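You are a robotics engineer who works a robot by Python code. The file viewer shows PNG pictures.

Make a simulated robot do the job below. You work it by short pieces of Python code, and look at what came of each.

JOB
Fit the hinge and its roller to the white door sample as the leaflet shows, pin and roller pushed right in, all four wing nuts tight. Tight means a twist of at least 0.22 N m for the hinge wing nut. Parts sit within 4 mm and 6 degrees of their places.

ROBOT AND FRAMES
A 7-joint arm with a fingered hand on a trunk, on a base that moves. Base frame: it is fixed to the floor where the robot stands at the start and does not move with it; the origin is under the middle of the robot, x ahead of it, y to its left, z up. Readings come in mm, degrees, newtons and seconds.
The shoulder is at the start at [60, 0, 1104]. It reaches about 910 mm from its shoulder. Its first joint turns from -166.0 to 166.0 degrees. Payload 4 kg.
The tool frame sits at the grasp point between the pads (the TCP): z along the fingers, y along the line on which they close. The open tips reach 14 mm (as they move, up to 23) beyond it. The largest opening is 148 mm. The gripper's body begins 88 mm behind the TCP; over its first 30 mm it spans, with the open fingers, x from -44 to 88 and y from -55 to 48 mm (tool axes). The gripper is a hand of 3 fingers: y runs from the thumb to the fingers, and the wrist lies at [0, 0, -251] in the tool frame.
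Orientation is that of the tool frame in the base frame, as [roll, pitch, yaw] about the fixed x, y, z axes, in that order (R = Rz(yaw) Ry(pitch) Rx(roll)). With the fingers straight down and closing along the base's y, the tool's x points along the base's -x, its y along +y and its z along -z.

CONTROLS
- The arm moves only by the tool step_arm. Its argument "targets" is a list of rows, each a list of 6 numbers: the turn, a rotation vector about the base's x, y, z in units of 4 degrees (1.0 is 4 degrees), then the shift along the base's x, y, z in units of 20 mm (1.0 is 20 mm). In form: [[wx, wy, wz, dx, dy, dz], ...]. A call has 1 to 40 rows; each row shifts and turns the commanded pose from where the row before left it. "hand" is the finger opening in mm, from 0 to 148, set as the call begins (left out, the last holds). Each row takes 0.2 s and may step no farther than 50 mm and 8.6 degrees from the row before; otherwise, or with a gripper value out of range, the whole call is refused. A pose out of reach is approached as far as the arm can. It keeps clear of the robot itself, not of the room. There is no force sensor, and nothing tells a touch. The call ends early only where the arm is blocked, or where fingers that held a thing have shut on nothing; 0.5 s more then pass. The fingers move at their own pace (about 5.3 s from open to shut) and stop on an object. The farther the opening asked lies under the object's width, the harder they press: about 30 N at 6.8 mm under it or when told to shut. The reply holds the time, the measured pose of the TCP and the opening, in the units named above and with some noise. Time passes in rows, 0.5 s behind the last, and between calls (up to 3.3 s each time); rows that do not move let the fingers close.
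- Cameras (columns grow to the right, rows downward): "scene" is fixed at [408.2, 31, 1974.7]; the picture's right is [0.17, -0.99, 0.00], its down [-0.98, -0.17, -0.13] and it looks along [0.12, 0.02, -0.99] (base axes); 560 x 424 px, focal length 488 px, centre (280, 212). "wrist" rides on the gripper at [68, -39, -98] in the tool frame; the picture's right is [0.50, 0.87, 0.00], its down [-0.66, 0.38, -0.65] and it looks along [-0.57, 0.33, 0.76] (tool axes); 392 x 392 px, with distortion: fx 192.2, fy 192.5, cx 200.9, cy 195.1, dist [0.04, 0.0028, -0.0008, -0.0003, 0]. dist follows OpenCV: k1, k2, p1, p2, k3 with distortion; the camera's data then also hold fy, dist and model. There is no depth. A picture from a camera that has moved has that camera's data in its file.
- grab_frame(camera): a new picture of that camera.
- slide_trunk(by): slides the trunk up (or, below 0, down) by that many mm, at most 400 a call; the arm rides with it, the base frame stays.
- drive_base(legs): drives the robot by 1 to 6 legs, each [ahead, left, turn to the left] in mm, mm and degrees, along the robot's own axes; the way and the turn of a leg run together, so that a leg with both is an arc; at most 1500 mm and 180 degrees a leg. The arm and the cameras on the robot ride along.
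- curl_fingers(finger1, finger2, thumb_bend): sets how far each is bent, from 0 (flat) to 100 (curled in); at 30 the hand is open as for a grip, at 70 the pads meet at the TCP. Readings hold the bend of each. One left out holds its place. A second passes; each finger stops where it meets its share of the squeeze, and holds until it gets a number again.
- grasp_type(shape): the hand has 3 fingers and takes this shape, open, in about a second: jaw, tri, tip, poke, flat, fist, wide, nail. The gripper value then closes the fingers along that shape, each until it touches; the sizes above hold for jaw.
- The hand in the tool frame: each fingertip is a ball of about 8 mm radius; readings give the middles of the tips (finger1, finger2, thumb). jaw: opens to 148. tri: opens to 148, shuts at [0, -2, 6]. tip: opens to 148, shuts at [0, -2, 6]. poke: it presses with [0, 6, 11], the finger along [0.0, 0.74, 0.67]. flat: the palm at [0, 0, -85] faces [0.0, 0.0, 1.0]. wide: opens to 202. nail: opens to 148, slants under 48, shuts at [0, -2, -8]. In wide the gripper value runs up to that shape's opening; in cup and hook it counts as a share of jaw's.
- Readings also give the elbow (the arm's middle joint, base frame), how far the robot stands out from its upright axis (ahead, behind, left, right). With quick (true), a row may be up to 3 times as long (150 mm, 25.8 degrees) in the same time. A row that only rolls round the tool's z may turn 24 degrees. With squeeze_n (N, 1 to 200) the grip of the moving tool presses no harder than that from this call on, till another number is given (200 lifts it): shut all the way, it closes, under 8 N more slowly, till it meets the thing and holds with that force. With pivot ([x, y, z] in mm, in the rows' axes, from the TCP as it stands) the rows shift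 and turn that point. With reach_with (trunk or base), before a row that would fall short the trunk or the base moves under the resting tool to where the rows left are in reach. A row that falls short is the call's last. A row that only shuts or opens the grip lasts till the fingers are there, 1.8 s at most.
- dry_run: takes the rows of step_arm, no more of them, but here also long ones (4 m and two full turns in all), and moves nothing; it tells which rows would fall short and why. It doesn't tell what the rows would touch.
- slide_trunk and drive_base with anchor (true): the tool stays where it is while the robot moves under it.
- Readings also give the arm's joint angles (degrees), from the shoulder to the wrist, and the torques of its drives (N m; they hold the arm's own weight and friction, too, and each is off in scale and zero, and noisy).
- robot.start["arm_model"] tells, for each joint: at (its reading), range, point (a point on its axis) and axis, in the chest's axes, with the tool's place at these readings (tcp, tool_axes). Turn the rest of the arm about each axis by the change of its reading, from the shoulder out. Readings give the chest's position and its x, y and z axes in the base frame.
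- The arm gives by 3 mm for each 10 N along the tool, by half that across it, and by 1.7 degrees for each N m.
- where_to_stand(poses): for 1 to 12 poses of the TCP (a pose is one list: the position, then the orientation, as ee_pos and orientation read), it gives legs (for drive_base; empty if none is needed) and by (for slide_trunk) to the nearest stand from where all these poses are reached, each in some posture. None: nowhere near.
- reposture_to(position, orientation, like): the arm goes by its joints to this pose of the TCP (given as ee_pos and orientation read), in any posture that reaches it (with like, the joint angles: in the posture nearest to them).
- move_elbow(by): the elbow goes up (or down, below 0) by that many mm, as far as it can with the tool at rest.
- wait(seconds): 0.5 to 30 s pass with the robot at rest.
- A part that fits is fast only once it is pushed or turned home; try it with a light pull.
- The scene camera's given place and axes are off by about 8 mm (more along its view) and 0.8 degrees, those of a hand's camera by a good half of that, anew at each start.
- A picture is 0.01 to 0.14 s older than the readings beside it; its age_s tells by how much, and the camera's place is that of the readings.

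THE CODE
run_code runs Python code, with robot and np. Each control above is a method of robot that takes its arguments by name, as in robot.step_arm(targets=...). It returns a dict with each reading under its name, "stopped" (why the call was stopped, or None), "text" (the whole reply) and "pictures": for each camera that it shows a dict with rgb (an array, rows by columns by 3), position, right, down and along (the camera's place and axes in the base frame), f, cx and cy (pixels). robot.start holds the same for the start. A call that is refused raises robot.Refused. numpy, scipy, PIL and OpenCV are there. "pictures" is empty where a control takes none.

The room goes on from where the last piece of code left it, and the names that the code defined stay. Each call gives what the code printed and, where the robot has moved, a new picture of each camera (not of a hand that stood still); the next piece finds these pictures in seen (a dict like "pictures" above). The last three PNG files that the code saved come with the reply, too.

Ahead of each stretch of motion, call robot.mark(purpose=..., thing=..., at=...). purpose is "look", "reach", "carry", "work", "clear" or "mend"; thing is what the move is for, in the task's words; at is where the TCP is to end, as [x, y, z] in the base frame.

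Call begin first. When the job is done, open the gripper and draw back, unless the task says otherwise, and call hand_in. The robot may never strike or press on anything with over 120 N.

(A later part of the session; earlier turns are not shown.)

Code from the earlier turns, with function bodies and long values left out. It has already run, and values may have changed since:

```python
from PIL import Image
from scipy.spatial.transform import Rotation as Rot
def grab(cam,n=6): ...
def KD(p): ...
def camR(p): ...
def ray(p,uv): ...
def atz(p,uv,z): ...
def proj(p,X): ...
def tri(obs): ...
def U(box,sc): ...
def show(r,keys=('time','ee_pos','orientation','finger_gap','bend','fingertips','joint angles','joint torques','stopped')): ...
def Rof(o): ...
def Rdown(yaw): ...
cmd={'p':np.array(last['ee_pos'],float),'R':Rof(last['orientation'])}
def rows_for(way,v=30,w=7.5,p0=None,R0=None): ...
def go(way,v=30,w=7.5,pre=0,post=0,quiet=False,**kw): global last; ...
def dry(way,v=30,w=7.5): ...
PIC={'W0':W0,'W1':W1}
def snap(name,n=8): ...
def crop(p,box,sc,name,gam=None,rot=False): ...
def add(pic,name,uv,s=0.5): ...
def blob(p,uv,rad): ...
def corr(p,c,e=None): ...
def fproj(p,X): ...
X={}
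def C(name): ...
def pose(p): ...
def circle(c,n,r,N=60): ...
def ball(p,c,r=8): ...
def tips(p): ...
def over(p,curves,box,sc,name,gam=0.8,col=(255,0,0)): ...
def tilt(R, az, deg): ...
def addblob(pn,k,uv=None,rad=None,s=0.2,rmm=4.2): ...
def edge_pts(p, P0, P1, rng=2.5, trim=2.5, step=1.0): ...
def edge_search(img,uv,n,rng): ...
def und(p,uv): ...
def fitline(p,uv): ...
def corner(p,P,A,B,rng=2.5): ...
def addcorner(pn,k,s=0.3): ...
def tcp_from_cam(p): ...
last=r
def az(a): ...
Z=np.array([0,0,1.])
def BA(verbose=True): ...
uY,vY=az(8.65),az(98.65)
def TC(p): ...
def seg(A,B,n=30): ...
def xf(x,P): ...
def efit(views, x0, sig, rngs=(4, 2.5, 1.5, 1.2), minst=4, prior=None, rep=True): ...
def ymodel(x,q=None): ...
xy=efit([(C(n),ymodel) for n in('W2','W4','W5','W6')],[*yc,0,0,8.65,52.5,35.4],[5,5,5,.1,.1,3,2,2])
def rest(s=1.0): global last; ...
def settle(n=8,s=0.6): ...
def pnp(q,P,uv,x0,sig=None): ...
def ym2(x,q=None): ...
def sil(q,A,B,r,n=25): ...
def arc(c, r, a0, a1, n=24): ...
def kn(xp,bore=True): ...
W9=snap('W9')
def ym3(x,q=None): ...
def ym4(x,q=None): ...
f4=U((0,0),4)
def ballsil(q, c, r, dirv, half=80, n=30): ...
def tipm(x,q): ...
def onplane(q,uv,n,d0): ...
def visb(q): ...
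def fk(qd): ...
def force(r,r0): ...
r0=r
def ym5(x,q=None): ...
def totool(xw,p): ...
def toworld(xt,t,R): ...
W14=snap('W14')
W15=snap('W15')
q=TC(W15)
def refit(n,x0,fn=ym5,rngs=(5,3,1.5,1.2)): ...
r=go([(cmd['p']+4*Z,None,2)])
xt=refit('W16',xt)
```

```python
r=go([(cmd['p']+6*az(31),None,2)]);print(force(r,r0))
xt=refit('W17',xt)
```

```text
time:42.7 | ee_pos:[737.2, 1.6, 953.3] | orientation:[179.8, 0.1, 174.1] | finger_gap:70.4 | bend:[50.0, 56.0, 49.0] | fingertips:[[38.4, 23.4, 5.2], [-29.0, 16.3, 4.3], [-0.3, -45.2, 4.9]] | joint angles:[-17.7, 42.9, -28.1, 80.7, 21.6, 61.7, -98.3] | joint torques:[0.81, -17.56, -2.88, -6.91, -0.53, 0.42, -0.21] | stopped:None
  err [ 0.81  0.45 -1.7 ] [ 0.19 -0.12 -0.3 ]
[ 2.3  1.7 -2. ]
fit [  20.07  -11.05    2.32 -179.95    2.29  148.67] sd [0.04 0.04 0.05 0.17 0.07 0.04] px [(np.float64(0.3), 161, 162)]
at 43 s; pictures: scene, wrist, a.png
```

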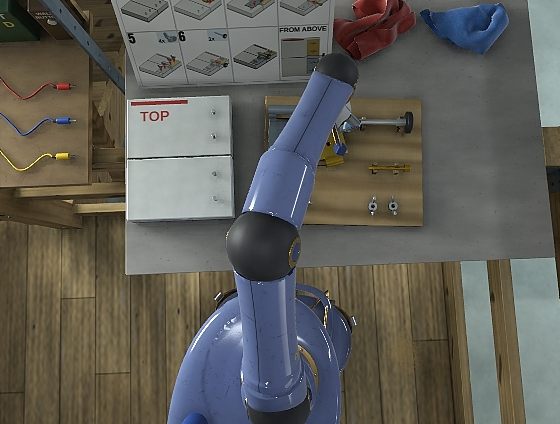

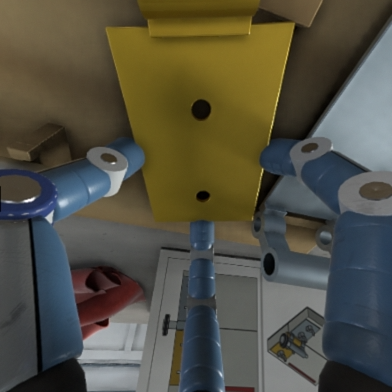

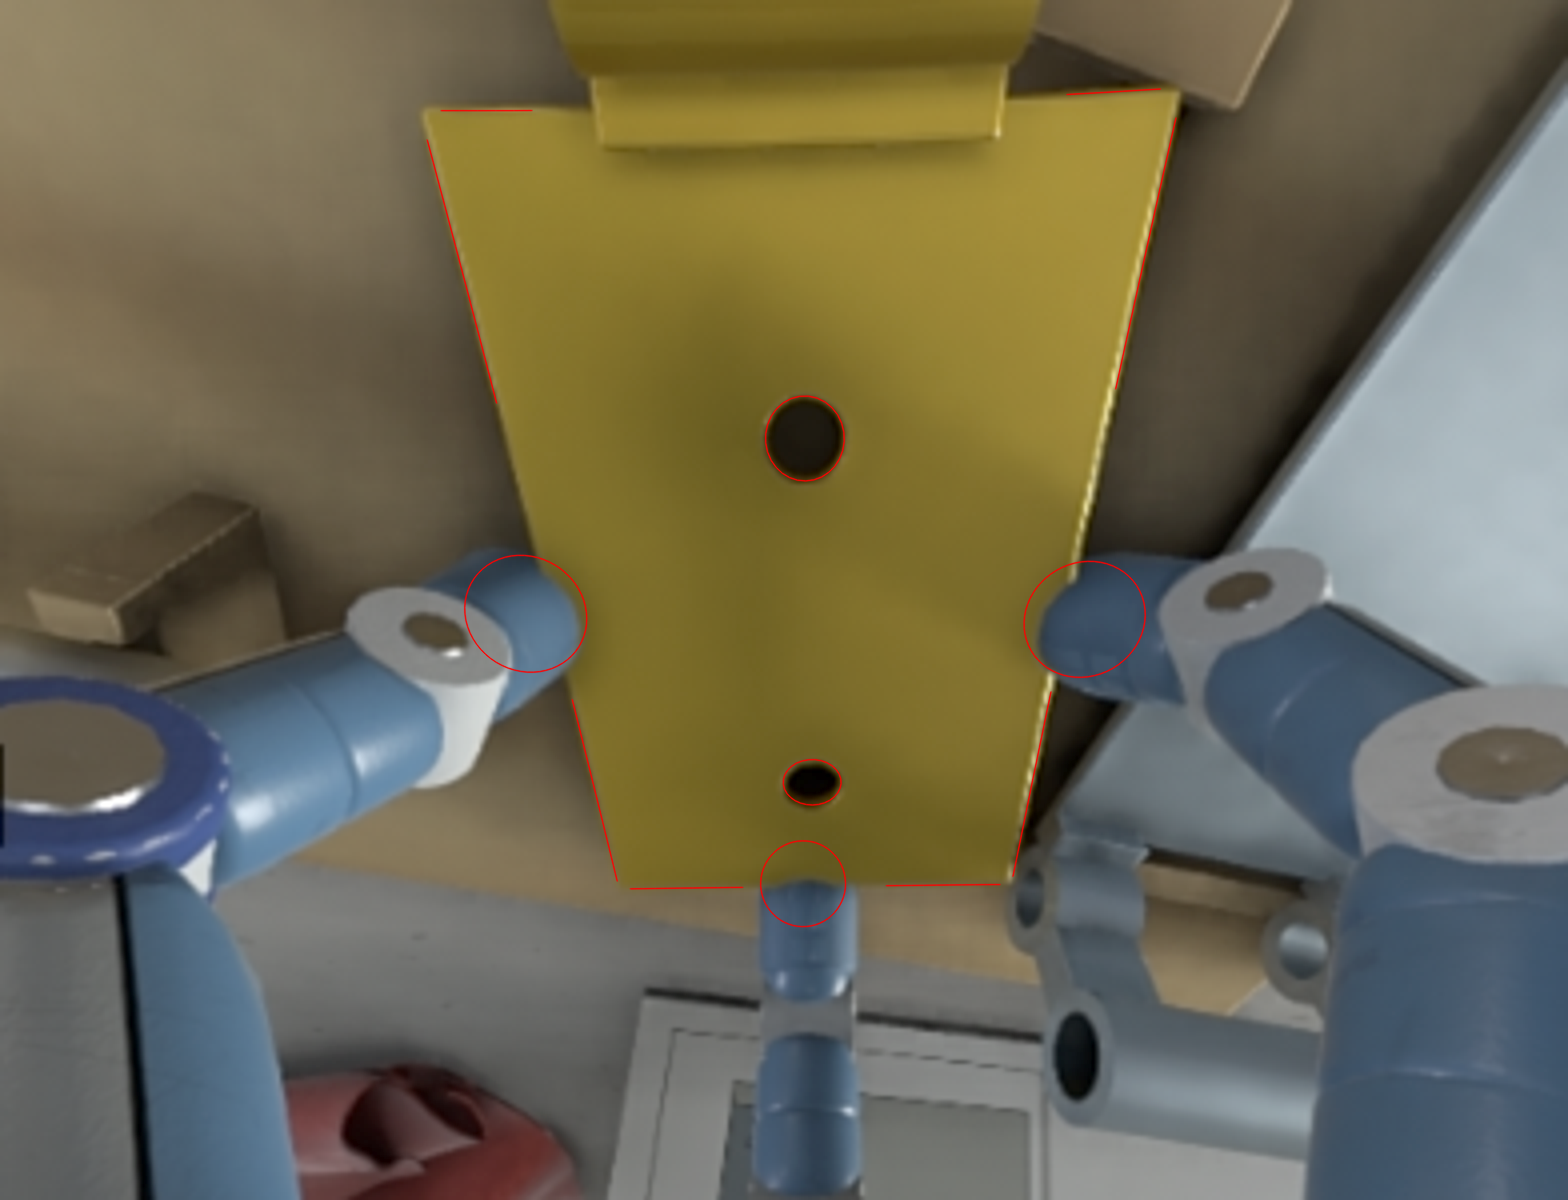

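```python
r=go([(cmd['p']+5*az(33),None,2.5),(cmd['p']+6*az(33)+5*Z,None,2.5)]);print(force(r,r0))
xt=refit('W18',xt)
```

```text
time:44.2 | ee_pos:[739.7, 3.5, 959.8] | orientation:[179.9, -0.2, 174.3] | finger_gap:69.5 | bend:[50.0, 58.0, 49.0] | fingertips:[[40.4, 23.4, 4.2], [-27.5, 14.6, 4.0], [-0.3, -45.2, 4.9]] | joint angles:[-17.7, 43.3, -28.0, 78.7, 21.2, 63.4, -97.8] | joint torques:[0.05, -17.46, -2.18, -7.89, 0.15, -0.2, -0.11] | stopped:None
  err [-1.72 -0.91 -0.2 ] [ 0.12  0.19 -0.1 ]
[-0.9 -0.5 -1. ]
fit [  20.66  -11.38    2.11 -180.42    8.32  147.11] sd [0.04 0.04 0.05 0.16 0.08 0.04] px [(np.float64(0.31), 161, 162)]
at 44 s; pictures: scene, wrist, a.png
```

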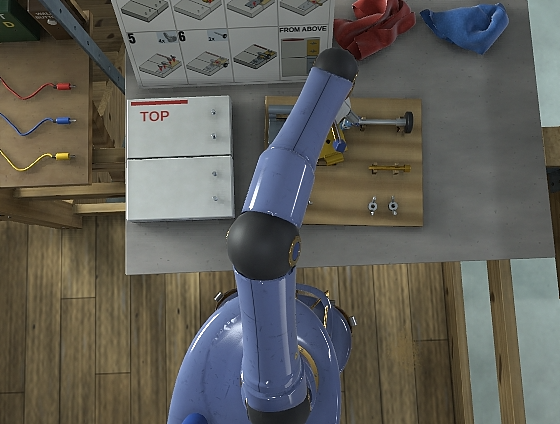

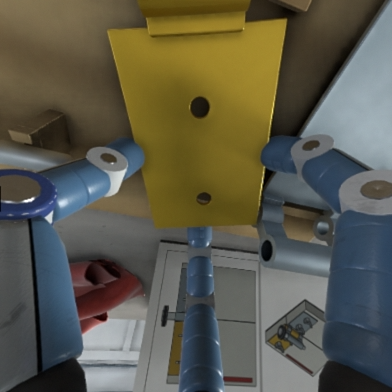

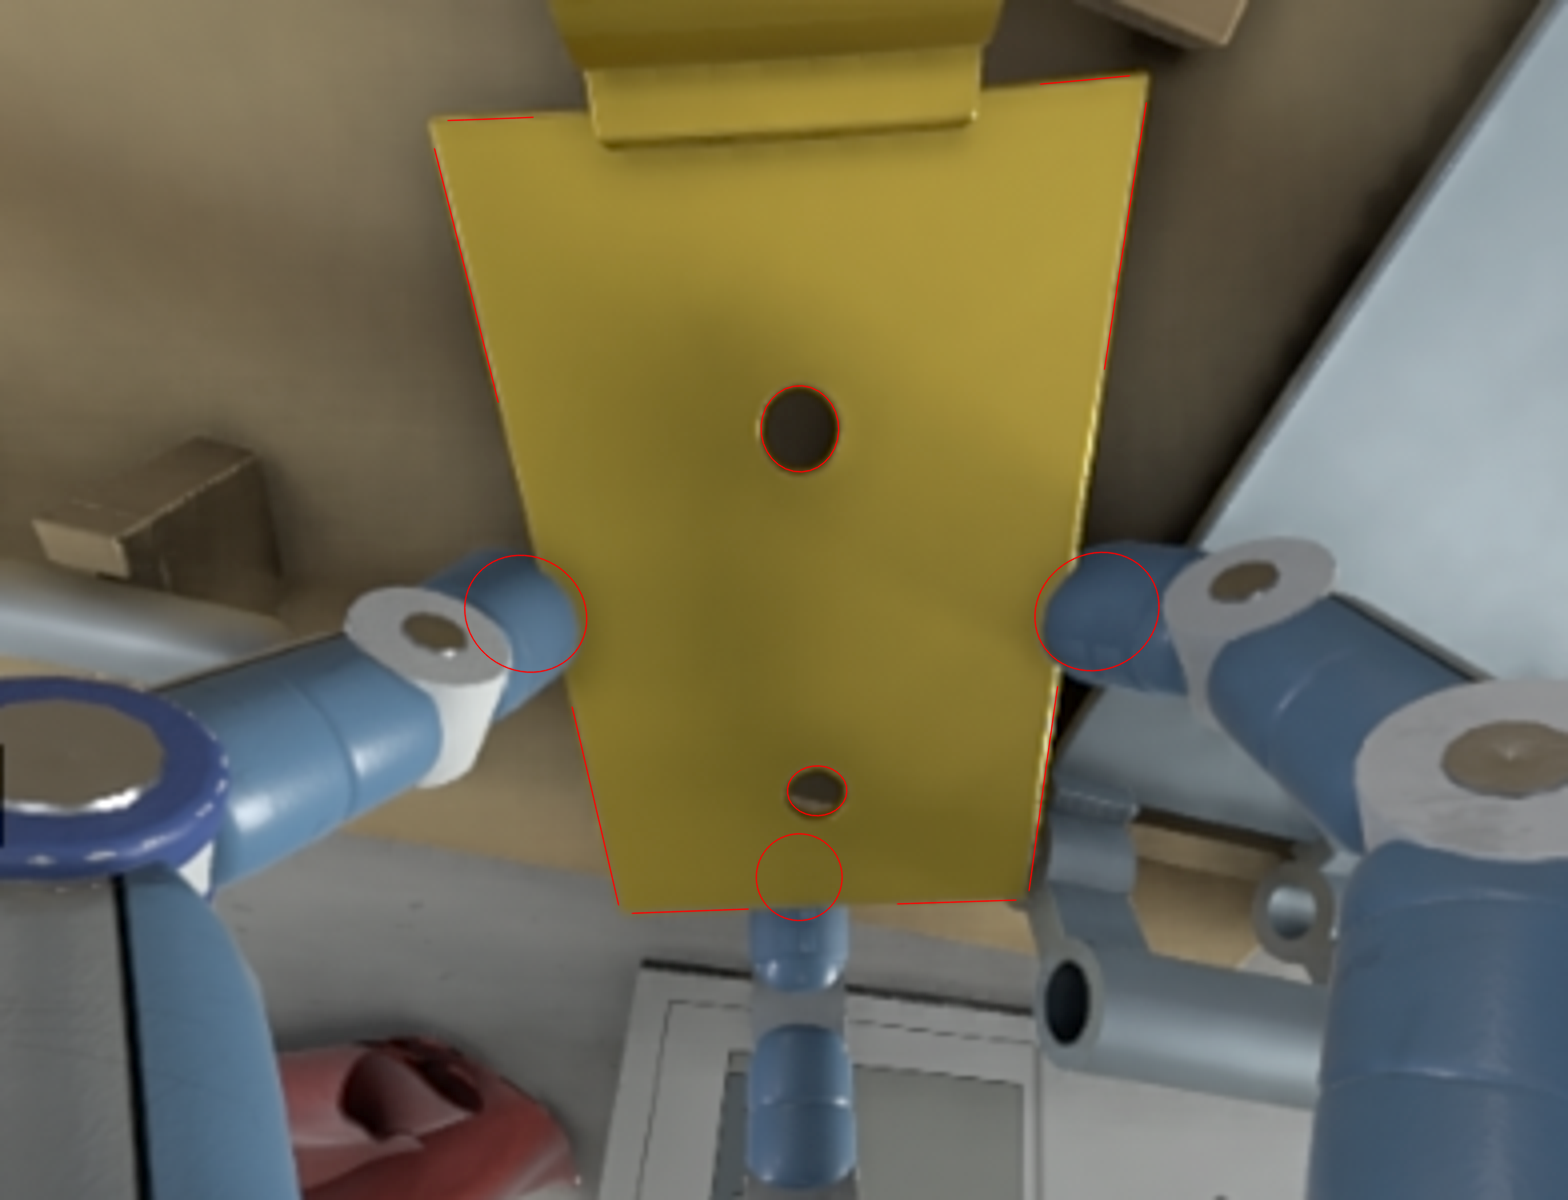

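```python
r=go([(cmd['p']+4*Z,None,2)]);print(force(r,r0))
xt=refit('W19',xt)
```

```text
time:45.1 | ee_pos:[741.4, 3.7, 963.6] | orientation:[179.8, 0.0, 174.4] | finger_gap:69.2 | bend:[50.0, 58.0, 49.0] | fingertips:[[40.4, 23.4, 4.2], [-27.1, 13.5, 4.2], [-0.3, -45.2, 4.9]] | joint angles:[-17.7, 43.0, -28.0, 78.5, 21.1, 63.6, -97.7] | joint torques:[0.68, -17.26, -2.32, -8.09, 0.01, 0.03, -0.06] | stopped:None
  err [-0.02 -0.71 -0.4 ] [ 0.2  -0.02 -0.  ]
[ 0.1 -0.  -1.8]
fit [  20.26  -10.88    2.54 -180.68   10.67  147.31] sd [0.04 0.04 0.05 0.16 0.08 0.04] px [(np.float64(0.3), 159, 162)]
at 45 s; pictures: scene, wrist, a.png
```

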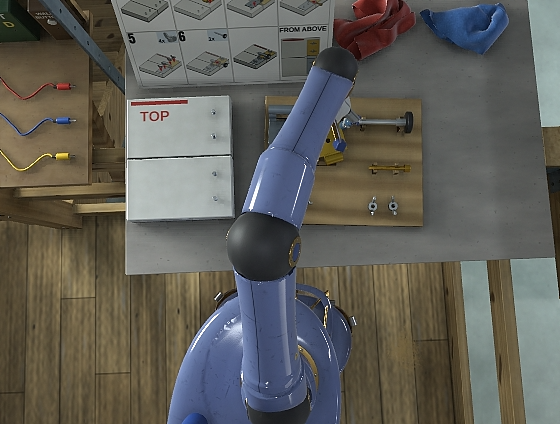

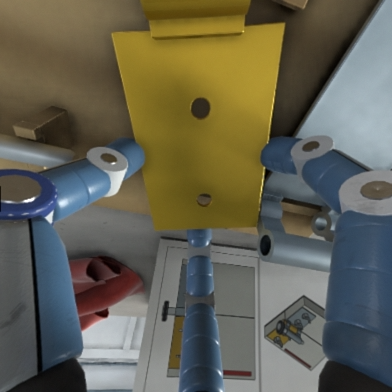

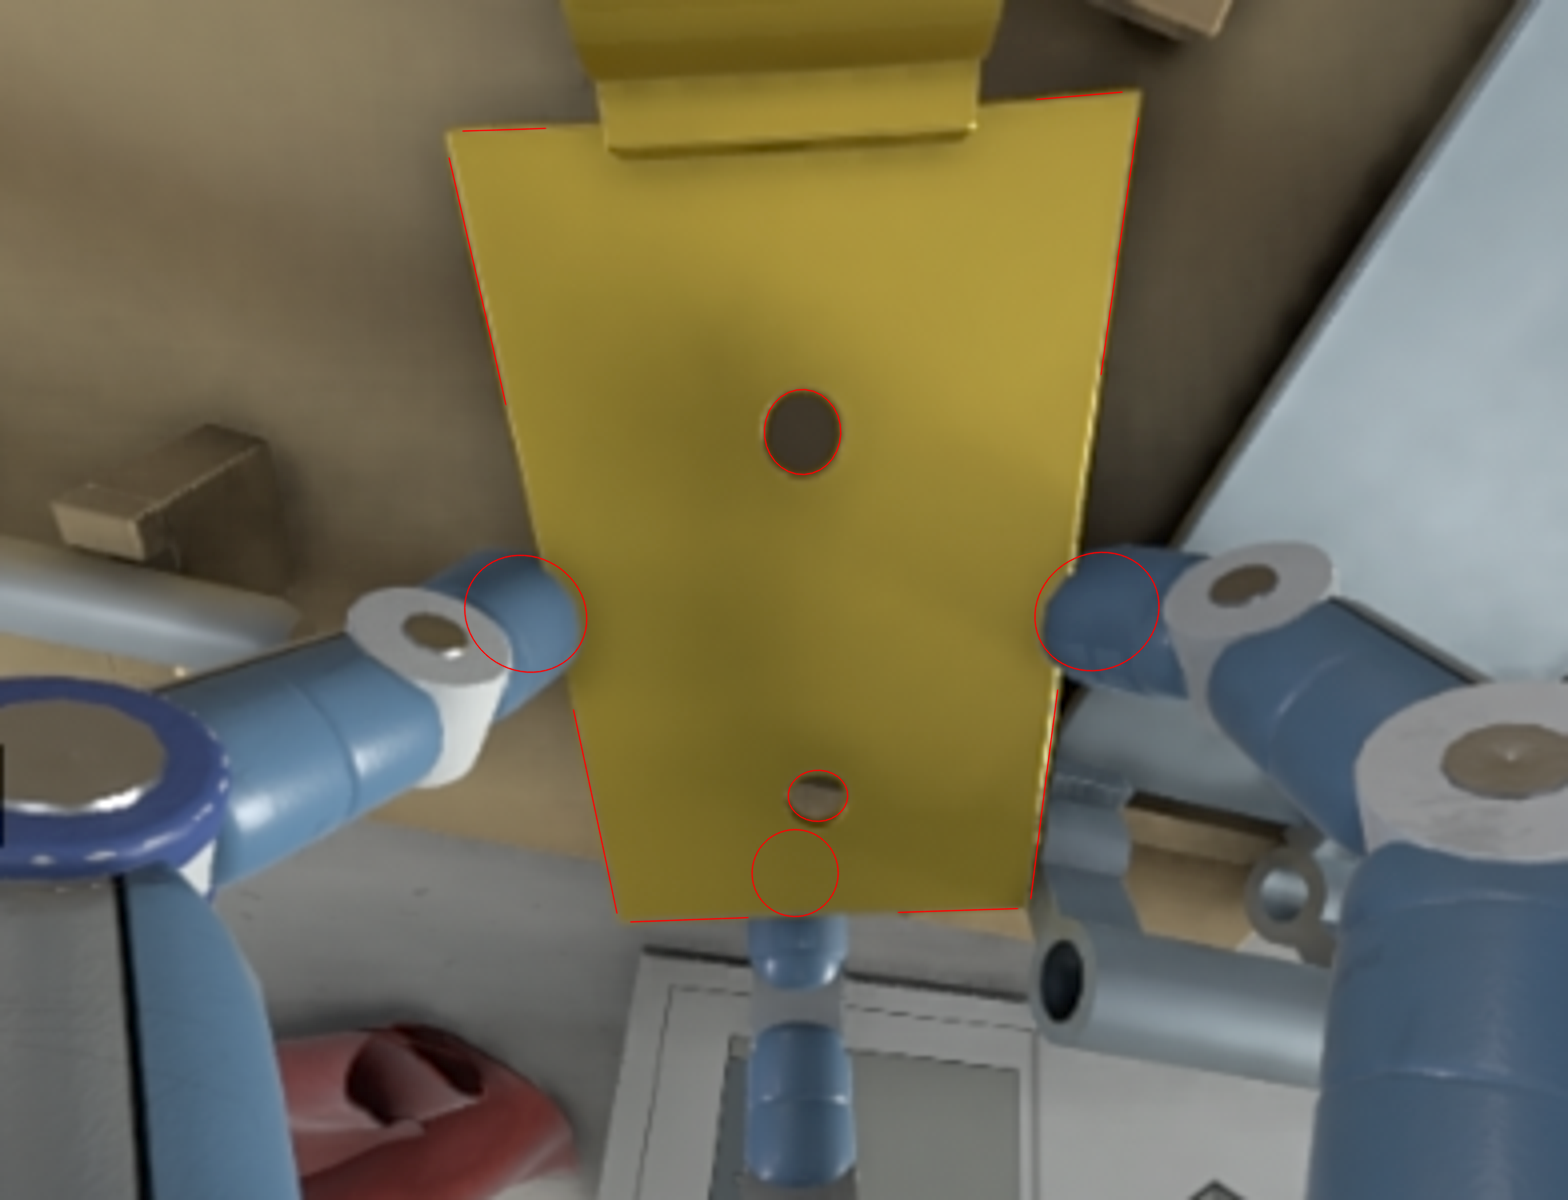

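```python
r=go([(cmd['p']+4*Z,None,2)]);print(force(r,r0))
xt=refit('W20',xt)
rest(2);show(last);print(force(last,r0))
xt=refit('W21',xt)
```

```text
time:46.0 | ee_pos:[740.6, 3.4, 968.9] | orientation:[179.8, 0.1, 174.4] | finger_gap:67.4 | bend:[50.0, 64.0, 49.0] | fingertips:[[38.9, 24.1, 5.4], [-20.2, 11.3, 1.0], [-0.3, -45.2, 4.9]] | joint angles:[-17.7, 42.6, -28.0, 78.2, 20.9, 64.2, -97.5] | joint torques:[0.13, -16.37, -2.27, -7.4, 0.1, -0.17, 0.02] | stopped:None
  err [-0.82 -1.01  0.9 ] [ 0.19 -0.12  0.  ]
[-0.7 -0.2  0.7]
fit [  20.21  -10.49    2.44 -181.3    15.29  147.43] sd [0.04 0.04 0.05 0.17 0.09 0.04] px [(np.float64(0.32), 158, 162)]
time:48.0 | ee_pos:[740.5, 3.7, 968.5] | orientation:[179.9, 0.1, 174.4] | finger_gap:47.7 | bend:[57.0, 57.0, 57.0] | fingertips:[[28.8, 16.9, 4.9], [-26.7, 15.8, 6.1], [0.0, -29.6, 5.5]] | joint angles:[-17.7, 42.7, -28.1, 78.1, 20.9, 64.2, -97.4] | joint torques:[0.52, -17.36, -2.9, -7.45, -0.2, 0.0, -0.1] | stopped:None
[ 0.3  0.8 -1.3]
fit [  20.56   -9.61    1.79 -172.74   20.76  152.88] sd [0.17 0.1  0.13 0.46 0.34 0.14] px [(np.float64(0.46), 69, 162)]
at 48 s; pictures: scene, wrist, a.png
```

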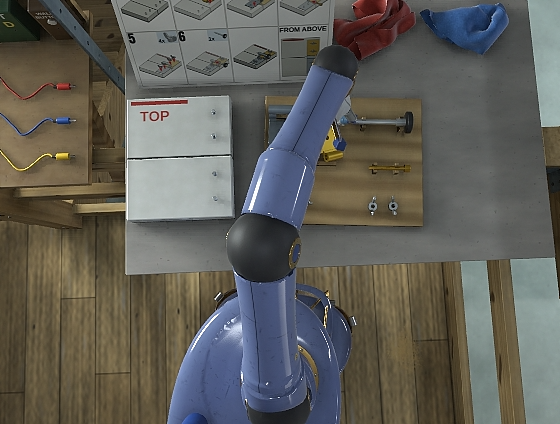

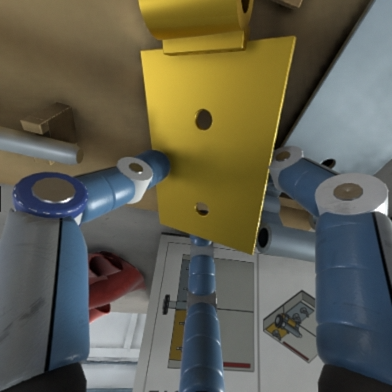

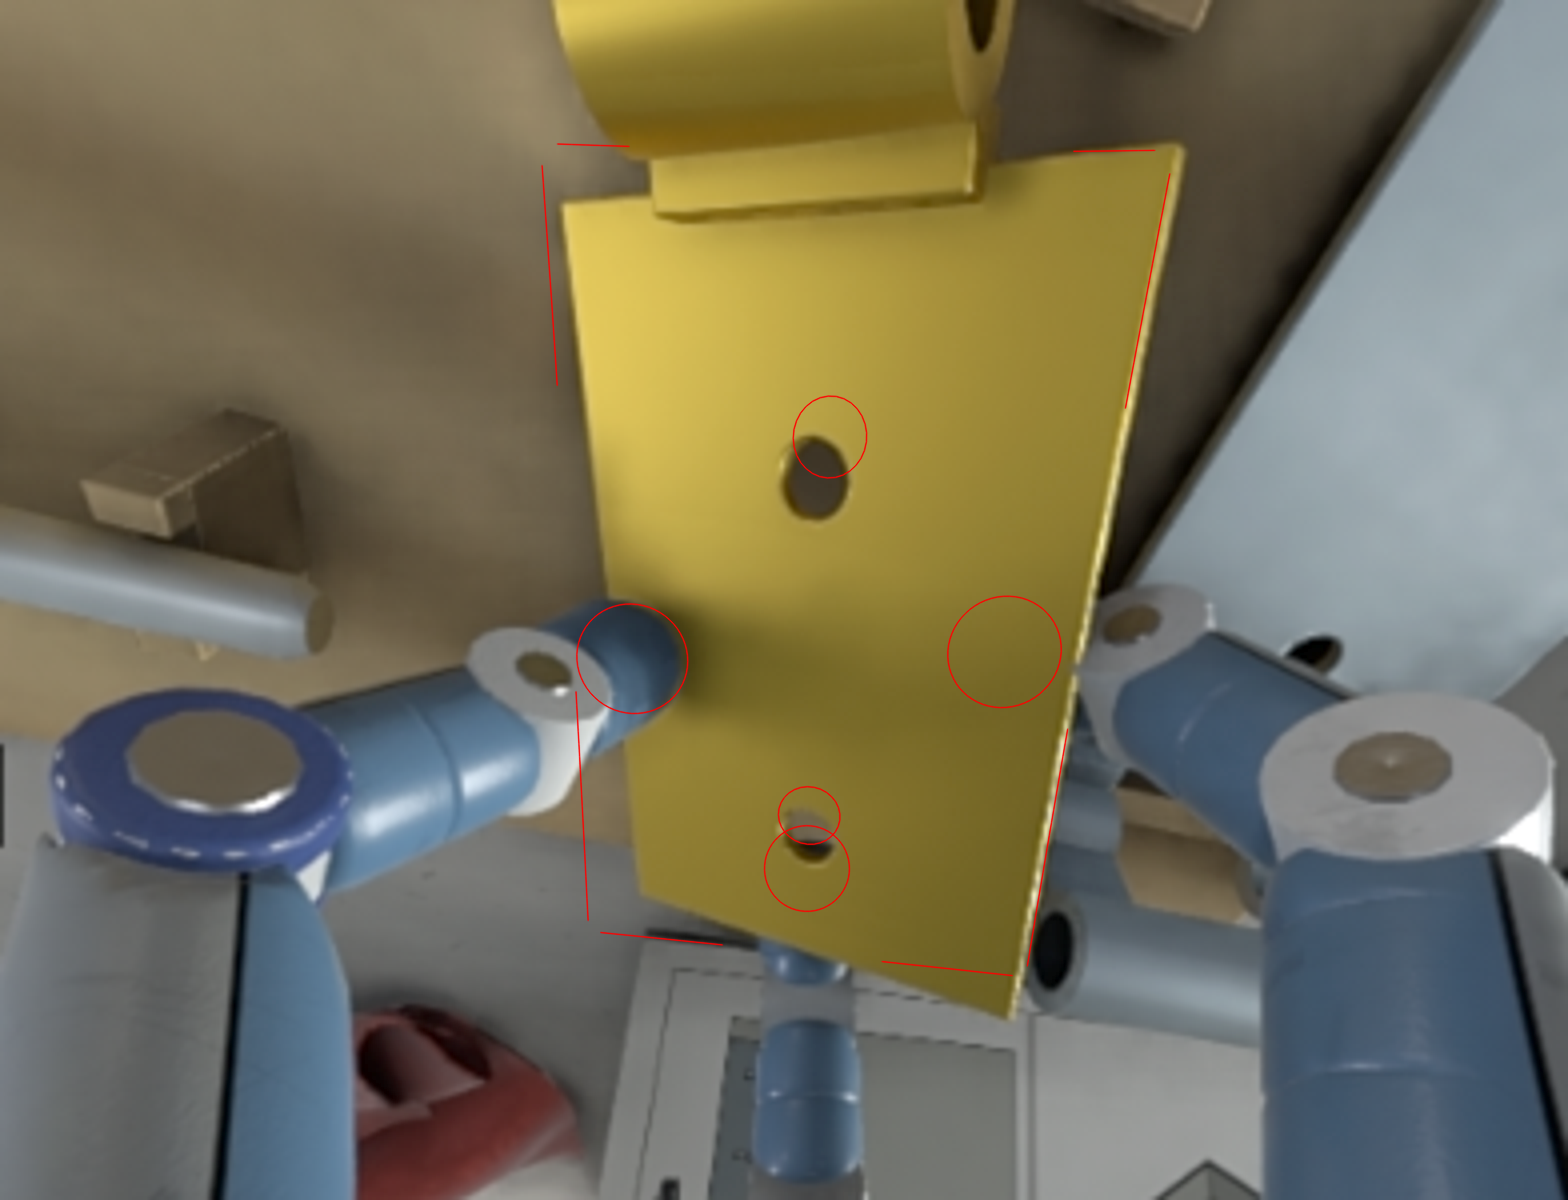

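```python
q=TC(PIC['W21'])
xt=pnp(q,[[-52.5,35.5,0],[-52.5,-35.5,0],[52.5,-35.5,0],[52.5,35.5,0],[-23.6,0,0],[28.5,0,0]],[f4(1180,143),f4(562,204),f4(641,892),f4(1013,1021),f4(814,477),f4(806,836)],xt)
t,R=tcp_from_cam(PIC['W21']);xw=toworld(xt,t,R);print(xw);print(xf(xw,[[-52.5,35.5,-3],[-52.5,-35.5,-3],[52.5,-35.5,-3],[52.5,35.5,-3],[-63.7,-18,9.3],[-12,0,0]]))
def bl(rng):
    return lambda x,q:[seg(xy[:3]*[1,1,0]+az(x[2])*x[0]+az(x[2]+90)*a_+Z*x[1],xy[:3]*[1,1,0]+az(x[2])*x[0]+az(x[2]+90)*b_+Z*x[1],30) for a_,b_ in rng]
u0=(X['board_fr']-xy[:3])@uY;print(u0)
V=[('W2',[(-110,30)]),('W4',[(-90,50)]),('W5',[(-50,30)]),('W6',[(-55,-10)]),('W9',[(-20,20)]),('W12',[(-45,-10)])]
xb=efit([(C(n),bl(r_)) for n,r_ in V],[u0,939,8.6],[9,9,3])
Image.fromarray(np.vstack([np.hstack([over(C(n),bl(r_)(xb,0),(40,130,360,310),2,None) for n,r_ in V[i:i+2]]) for i in(0,2,4)])).save('a.png')
crop(W9,(95,80,245,260),7,'b.png',0.8)
crop(PIC['W21'],(220,0,320,110),10,'c.png',0.8)
```

```text
pnp [  16.18   -8.49    0.28 -153.03   12.87  150.56] 1.08
[724.7   -3.51 967.6   26.98 -12.94  23.77]
[[661.82   4.85 968.93]
 [693.92 -50.14 937.53]
 [787.57  -8.9  961.05]
 [755.47  46.09 992.45]
 [676.02 -47.08 953.44]
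 [713.99  -8.23 964.91]]
94.72693221096044
fit [ 95.31 938.86   8.75] sd [0.23 0.22 0.1 ] px [(np.float64(0.14), 30, 30), (np.float64(0.12), 30, 30), (np.float64(0.09), 30, 30), (np.float64(0.2), 30, 30), (np.float64(1.16), 30, 30), (np.float64(0.12), 30, 30)]
at 48 s; pictures: a.png, b.png, c.png
```

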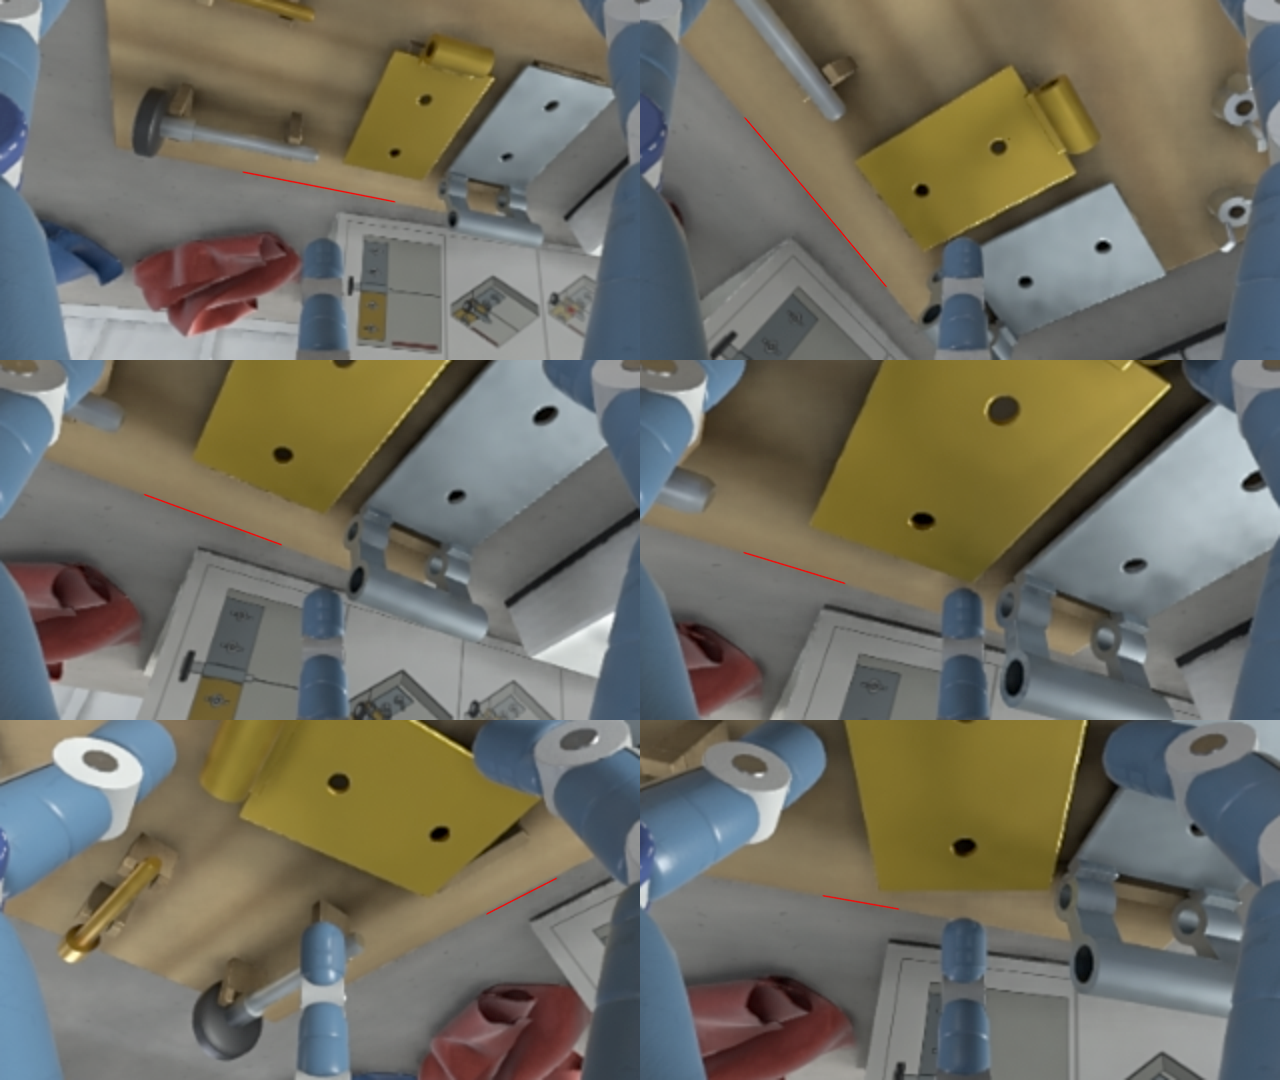

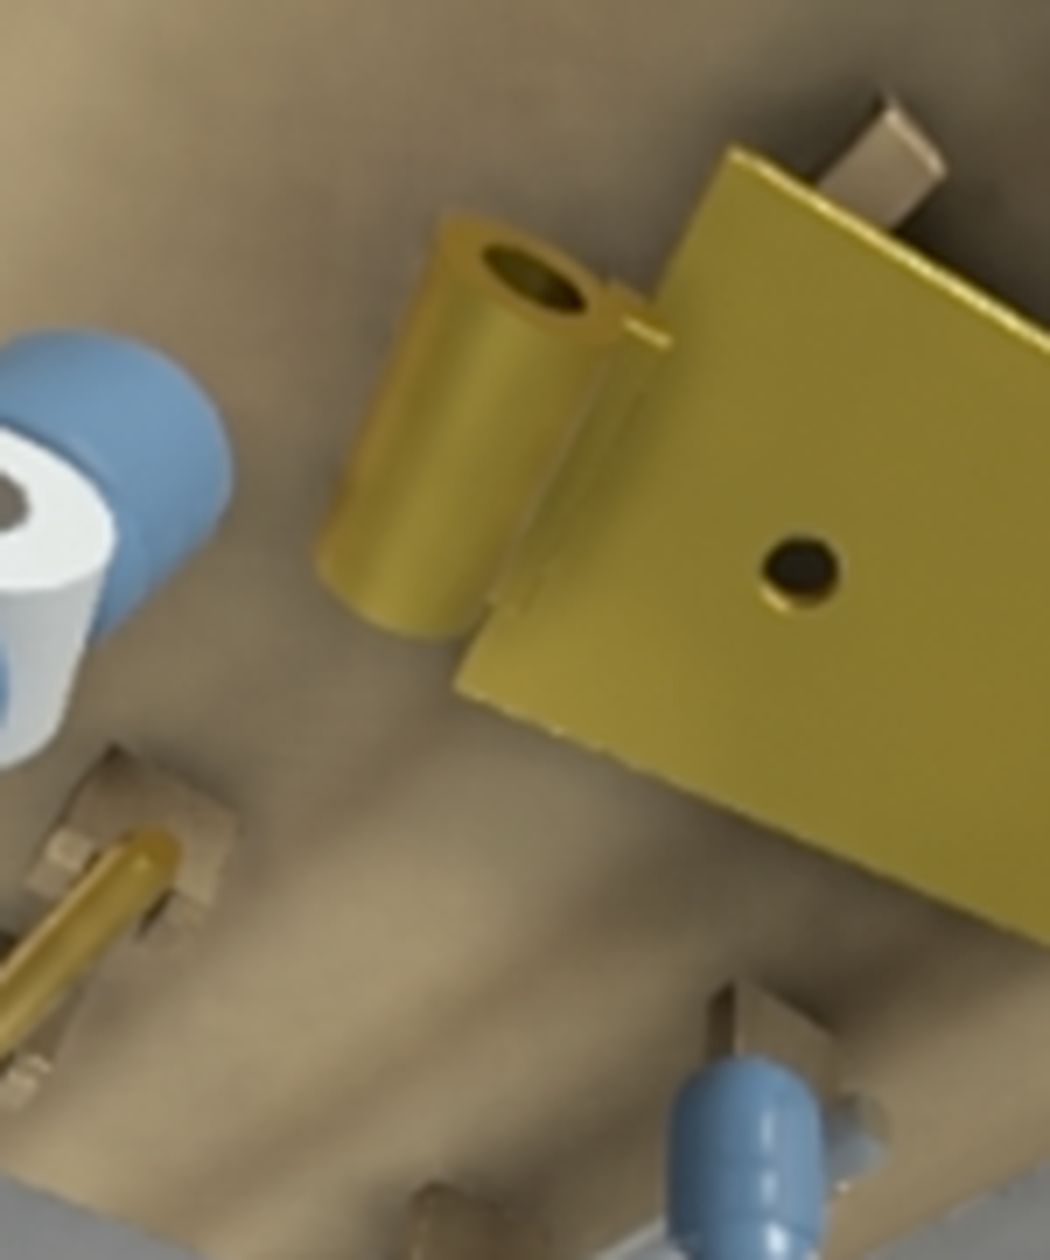

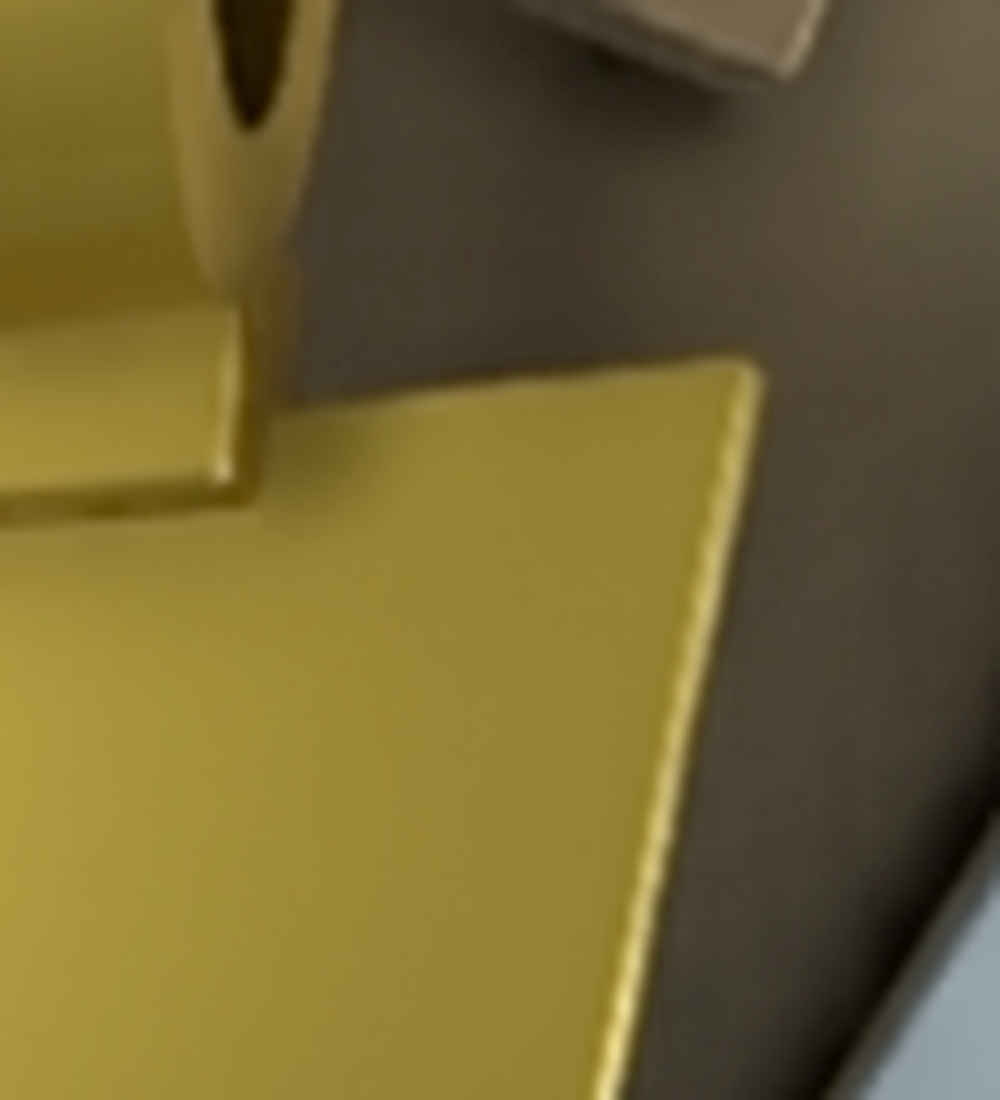

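```python
robot.mark(purpose='mend',thing='yellow hinge leaf',at=[723,-7,955])
r=go([([722.5,-7,968],None,7)]);print(force(r,r0))
r=go([([722,-7.5,955],None,2.2)],hand=92,post=3);print(force(r,r0))
W22=snap('W22');crop(W22,(0,0,392,300),4,'a.png',0.8)
```

```text
time:49.2 | ee_pos:[724.8, -6.5, 967.0] | orientation:[179.9, 0.1, 174.4] | finger_gap:48.5 | bend:[57.0, 57.0, 57.0] | fingertips:[[28.8, 16.9, 4.9], [-28.2, 16.8, 6.0], [0.2, -30.6, 4.4]] | joint angles:[-19.0, 40.2, -30.3, 83.6, 21.8, 62.0, -100.0] | joint torques:[0.43, -15.95, -3.09, -7.18, -0.25, 0.21, -0.05] | stopped:None
  err [ 2.3  0.5 -1. ] [ 0.09 -0.11  0.  ]
[ 1.1  0.9 -0.1]
time:51.0 | ee_pos:[721.9, -9.3, 955.0] | orientation:[179.8, 0.0, 174.4] | finger_gap:91.6 | bend:[45.0, 45.0, 45.0] | fingertips:[[47.2, 26.9, 6.2], [-46.6, 26.9, 5.2], [1.0, -53.5, 5.7]] | joint angles:[-18.6, 41.0, -29.7, 84.6, 22.2, 60.2, -100.5] | joint torques:[0.36, -16.51, -2.47, -7.29, -0.06, 0.0, -0.04] | stopped:None
  err [-0.1 -1.8  0. ] [ 0.2  -0.02 -0.  ]
[0.1 0.3 0.1]
at 51 s; pictures: scene, wrist, a.png
```

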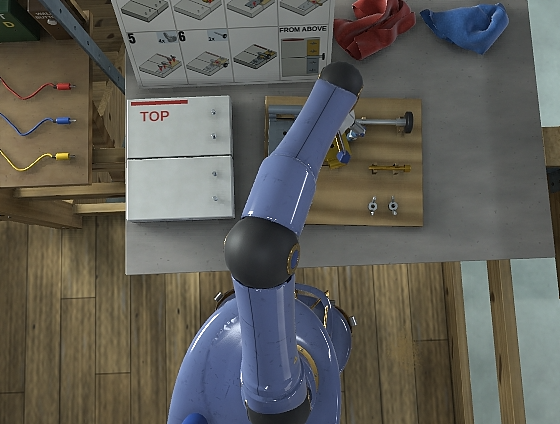

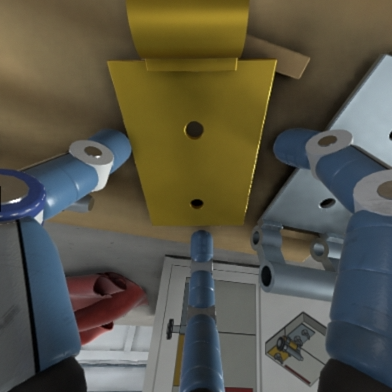

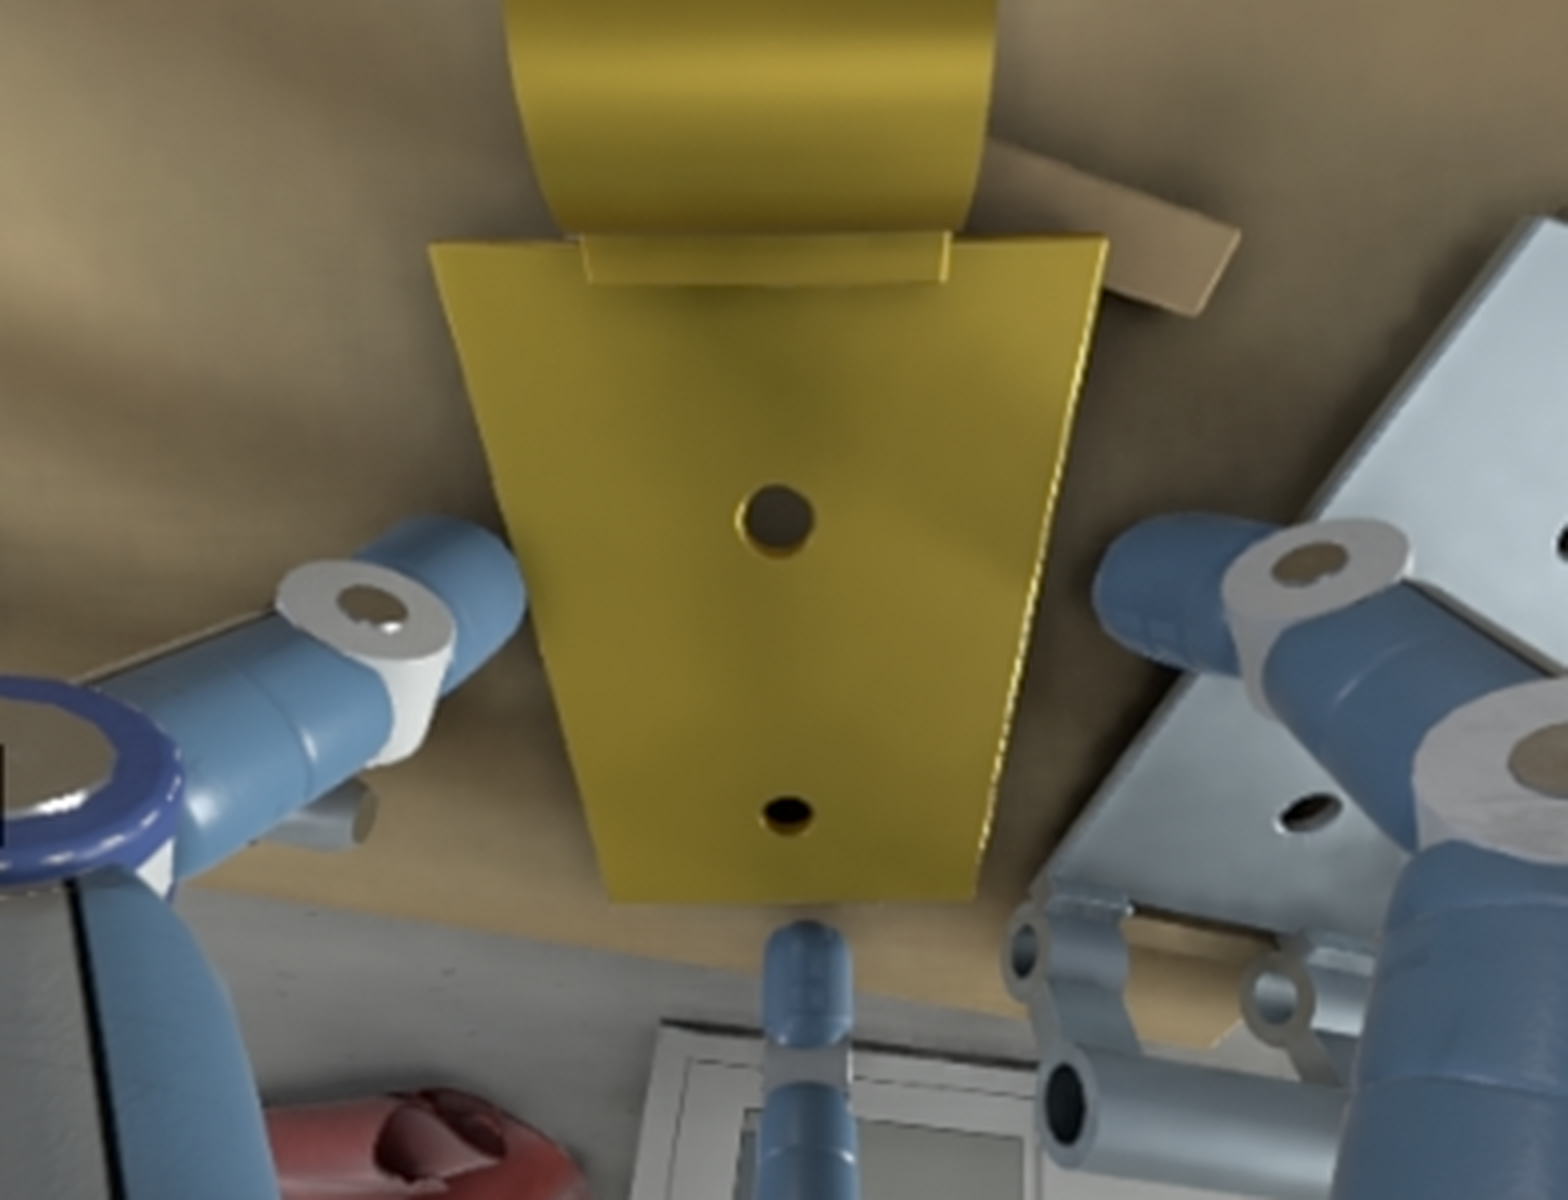

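```python
q=TC(W22)
xt=pnp(q,[[-52.5,35.5,0],[-52.5,-35.5,0],[52.5,-35.5,0],[52.5,35.5,0],[-23.6,0,0],[28.5,0,0]],[f4(1108,237),f4(428,243),f4(611,903),f4(974,903),f4(778,520),f4(787,815)],xt)
xt=efit([(q,ym5)],xt,[9]*6)
def here(p):
    t,R=tcp_from_cam(p);t2,R2=pose(p);return (2*t+t2+cmd['p'])/4,Rot.from_matrix([R,R2]).mean().as_matrix()
t,R=here(W22);x22=toworld(xt,t,R);print(x22)
def WC(p,t,R):
    q=TC(p);q['position']=t+R@q['position'];q['right'],q['down'],q['along']=(R@camR(q)).T;return q
qw=WC(W22,t,R);B=np.c_[az(x22[5]),az(x22[5]+90)]
for nm,uv,z in(('g_nr',f4(1540,215),949.5),('g_edge',f4(1185,690),949.5),('bar',f4(1240,235),947),('bar',f4(1195,316),947),('rolltip',f4(362,810),968)):
    P=atz(qw,uv,z);print(nm,P,(P-x22[:3])@B)
```

```text
pnp [   9.     -9.13    5.52 -179.56    0.31  149.25] 0.51
fit [   9.02   -9.06    5.22 -179.82    0.04  149.31] sd [0.04 0.05 0.07 0.23 0.08 0.04] px [(np.float64(0.29), 162, 162)]
[712.04 -16.23 949.81   0.35  -0.14  25.04]
g_nr [631.57  31.89 949.5 ] [-52.54  77.66]
g_edge [689.5   40.76 949.5 ] [ 3.7  61.18]
bar [643.82   6.97 947.  ] [-51.99  49.9 ]
bar [651.21   7.97 947.  ] [-44.87  47.68]
rolltip [746.26 -65.45 968.  ] [ 10.17 -59.07]
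at 51 s; pictures: none, as the robot has not moved
```

```python
g=x22[:3]-28.5*az(25); g[2]=952.5
robot.mark(purpose='mend',thing='yellow hinge leaf',at=g.round().tolist())
p=cmd['p'].copy()
r=go([(p+[0.5,-1.5,8],None),(p+[-2,-3,36],None,28),([*g[:2],992],Rdown(115)),([*g[:2],975],None,17)]);r0=r
W23=snap('W23');q=TC(W23)
xt=efit([(q,ym4)],totool(x22,W23),[9,9,2,.3,.3,3],rngs=(2.5,1.5,1.2))
over(q,ym4(xt)+[ball(q,np.array(c_)+[0,0,22.5]) for c_ in last['fingertips']],(0,0,392,300),4,'a.png')
```

```text
time:53.9 | ee_pos:[686.0, -27.9, 974.0] | orientation:[-179.9, 0.1, 114.5] | finger_gap:91.6 | bend:[45.0, 45.0, 45.0] | fingertips:[[47.2, 26.9, 6.2], [-46.6, 26.9, 5.2], [1.0, -53.5, 5.7]] | joint angles:[-27.1, 37.7, -43.4, 93.0, 28.5, 61.1, -49.2] | joint torques:[0.08, -14.7, -3.42, -6.72, -0.07, -0.06, -0.12] | stopped:None
  err [-0.21  0.38 -1.  ] [-0.13  0.05 -0.5 ]
fit [  -0.19   29.22   23.93 -179.48   -0.31   89.76] sd [0.12 0.12 0.25 0.22 0.15 0.1 ] px [(np.float64(0.24), 141, 141)]
at 54 s; pictures: scene, wrist, a.png
```

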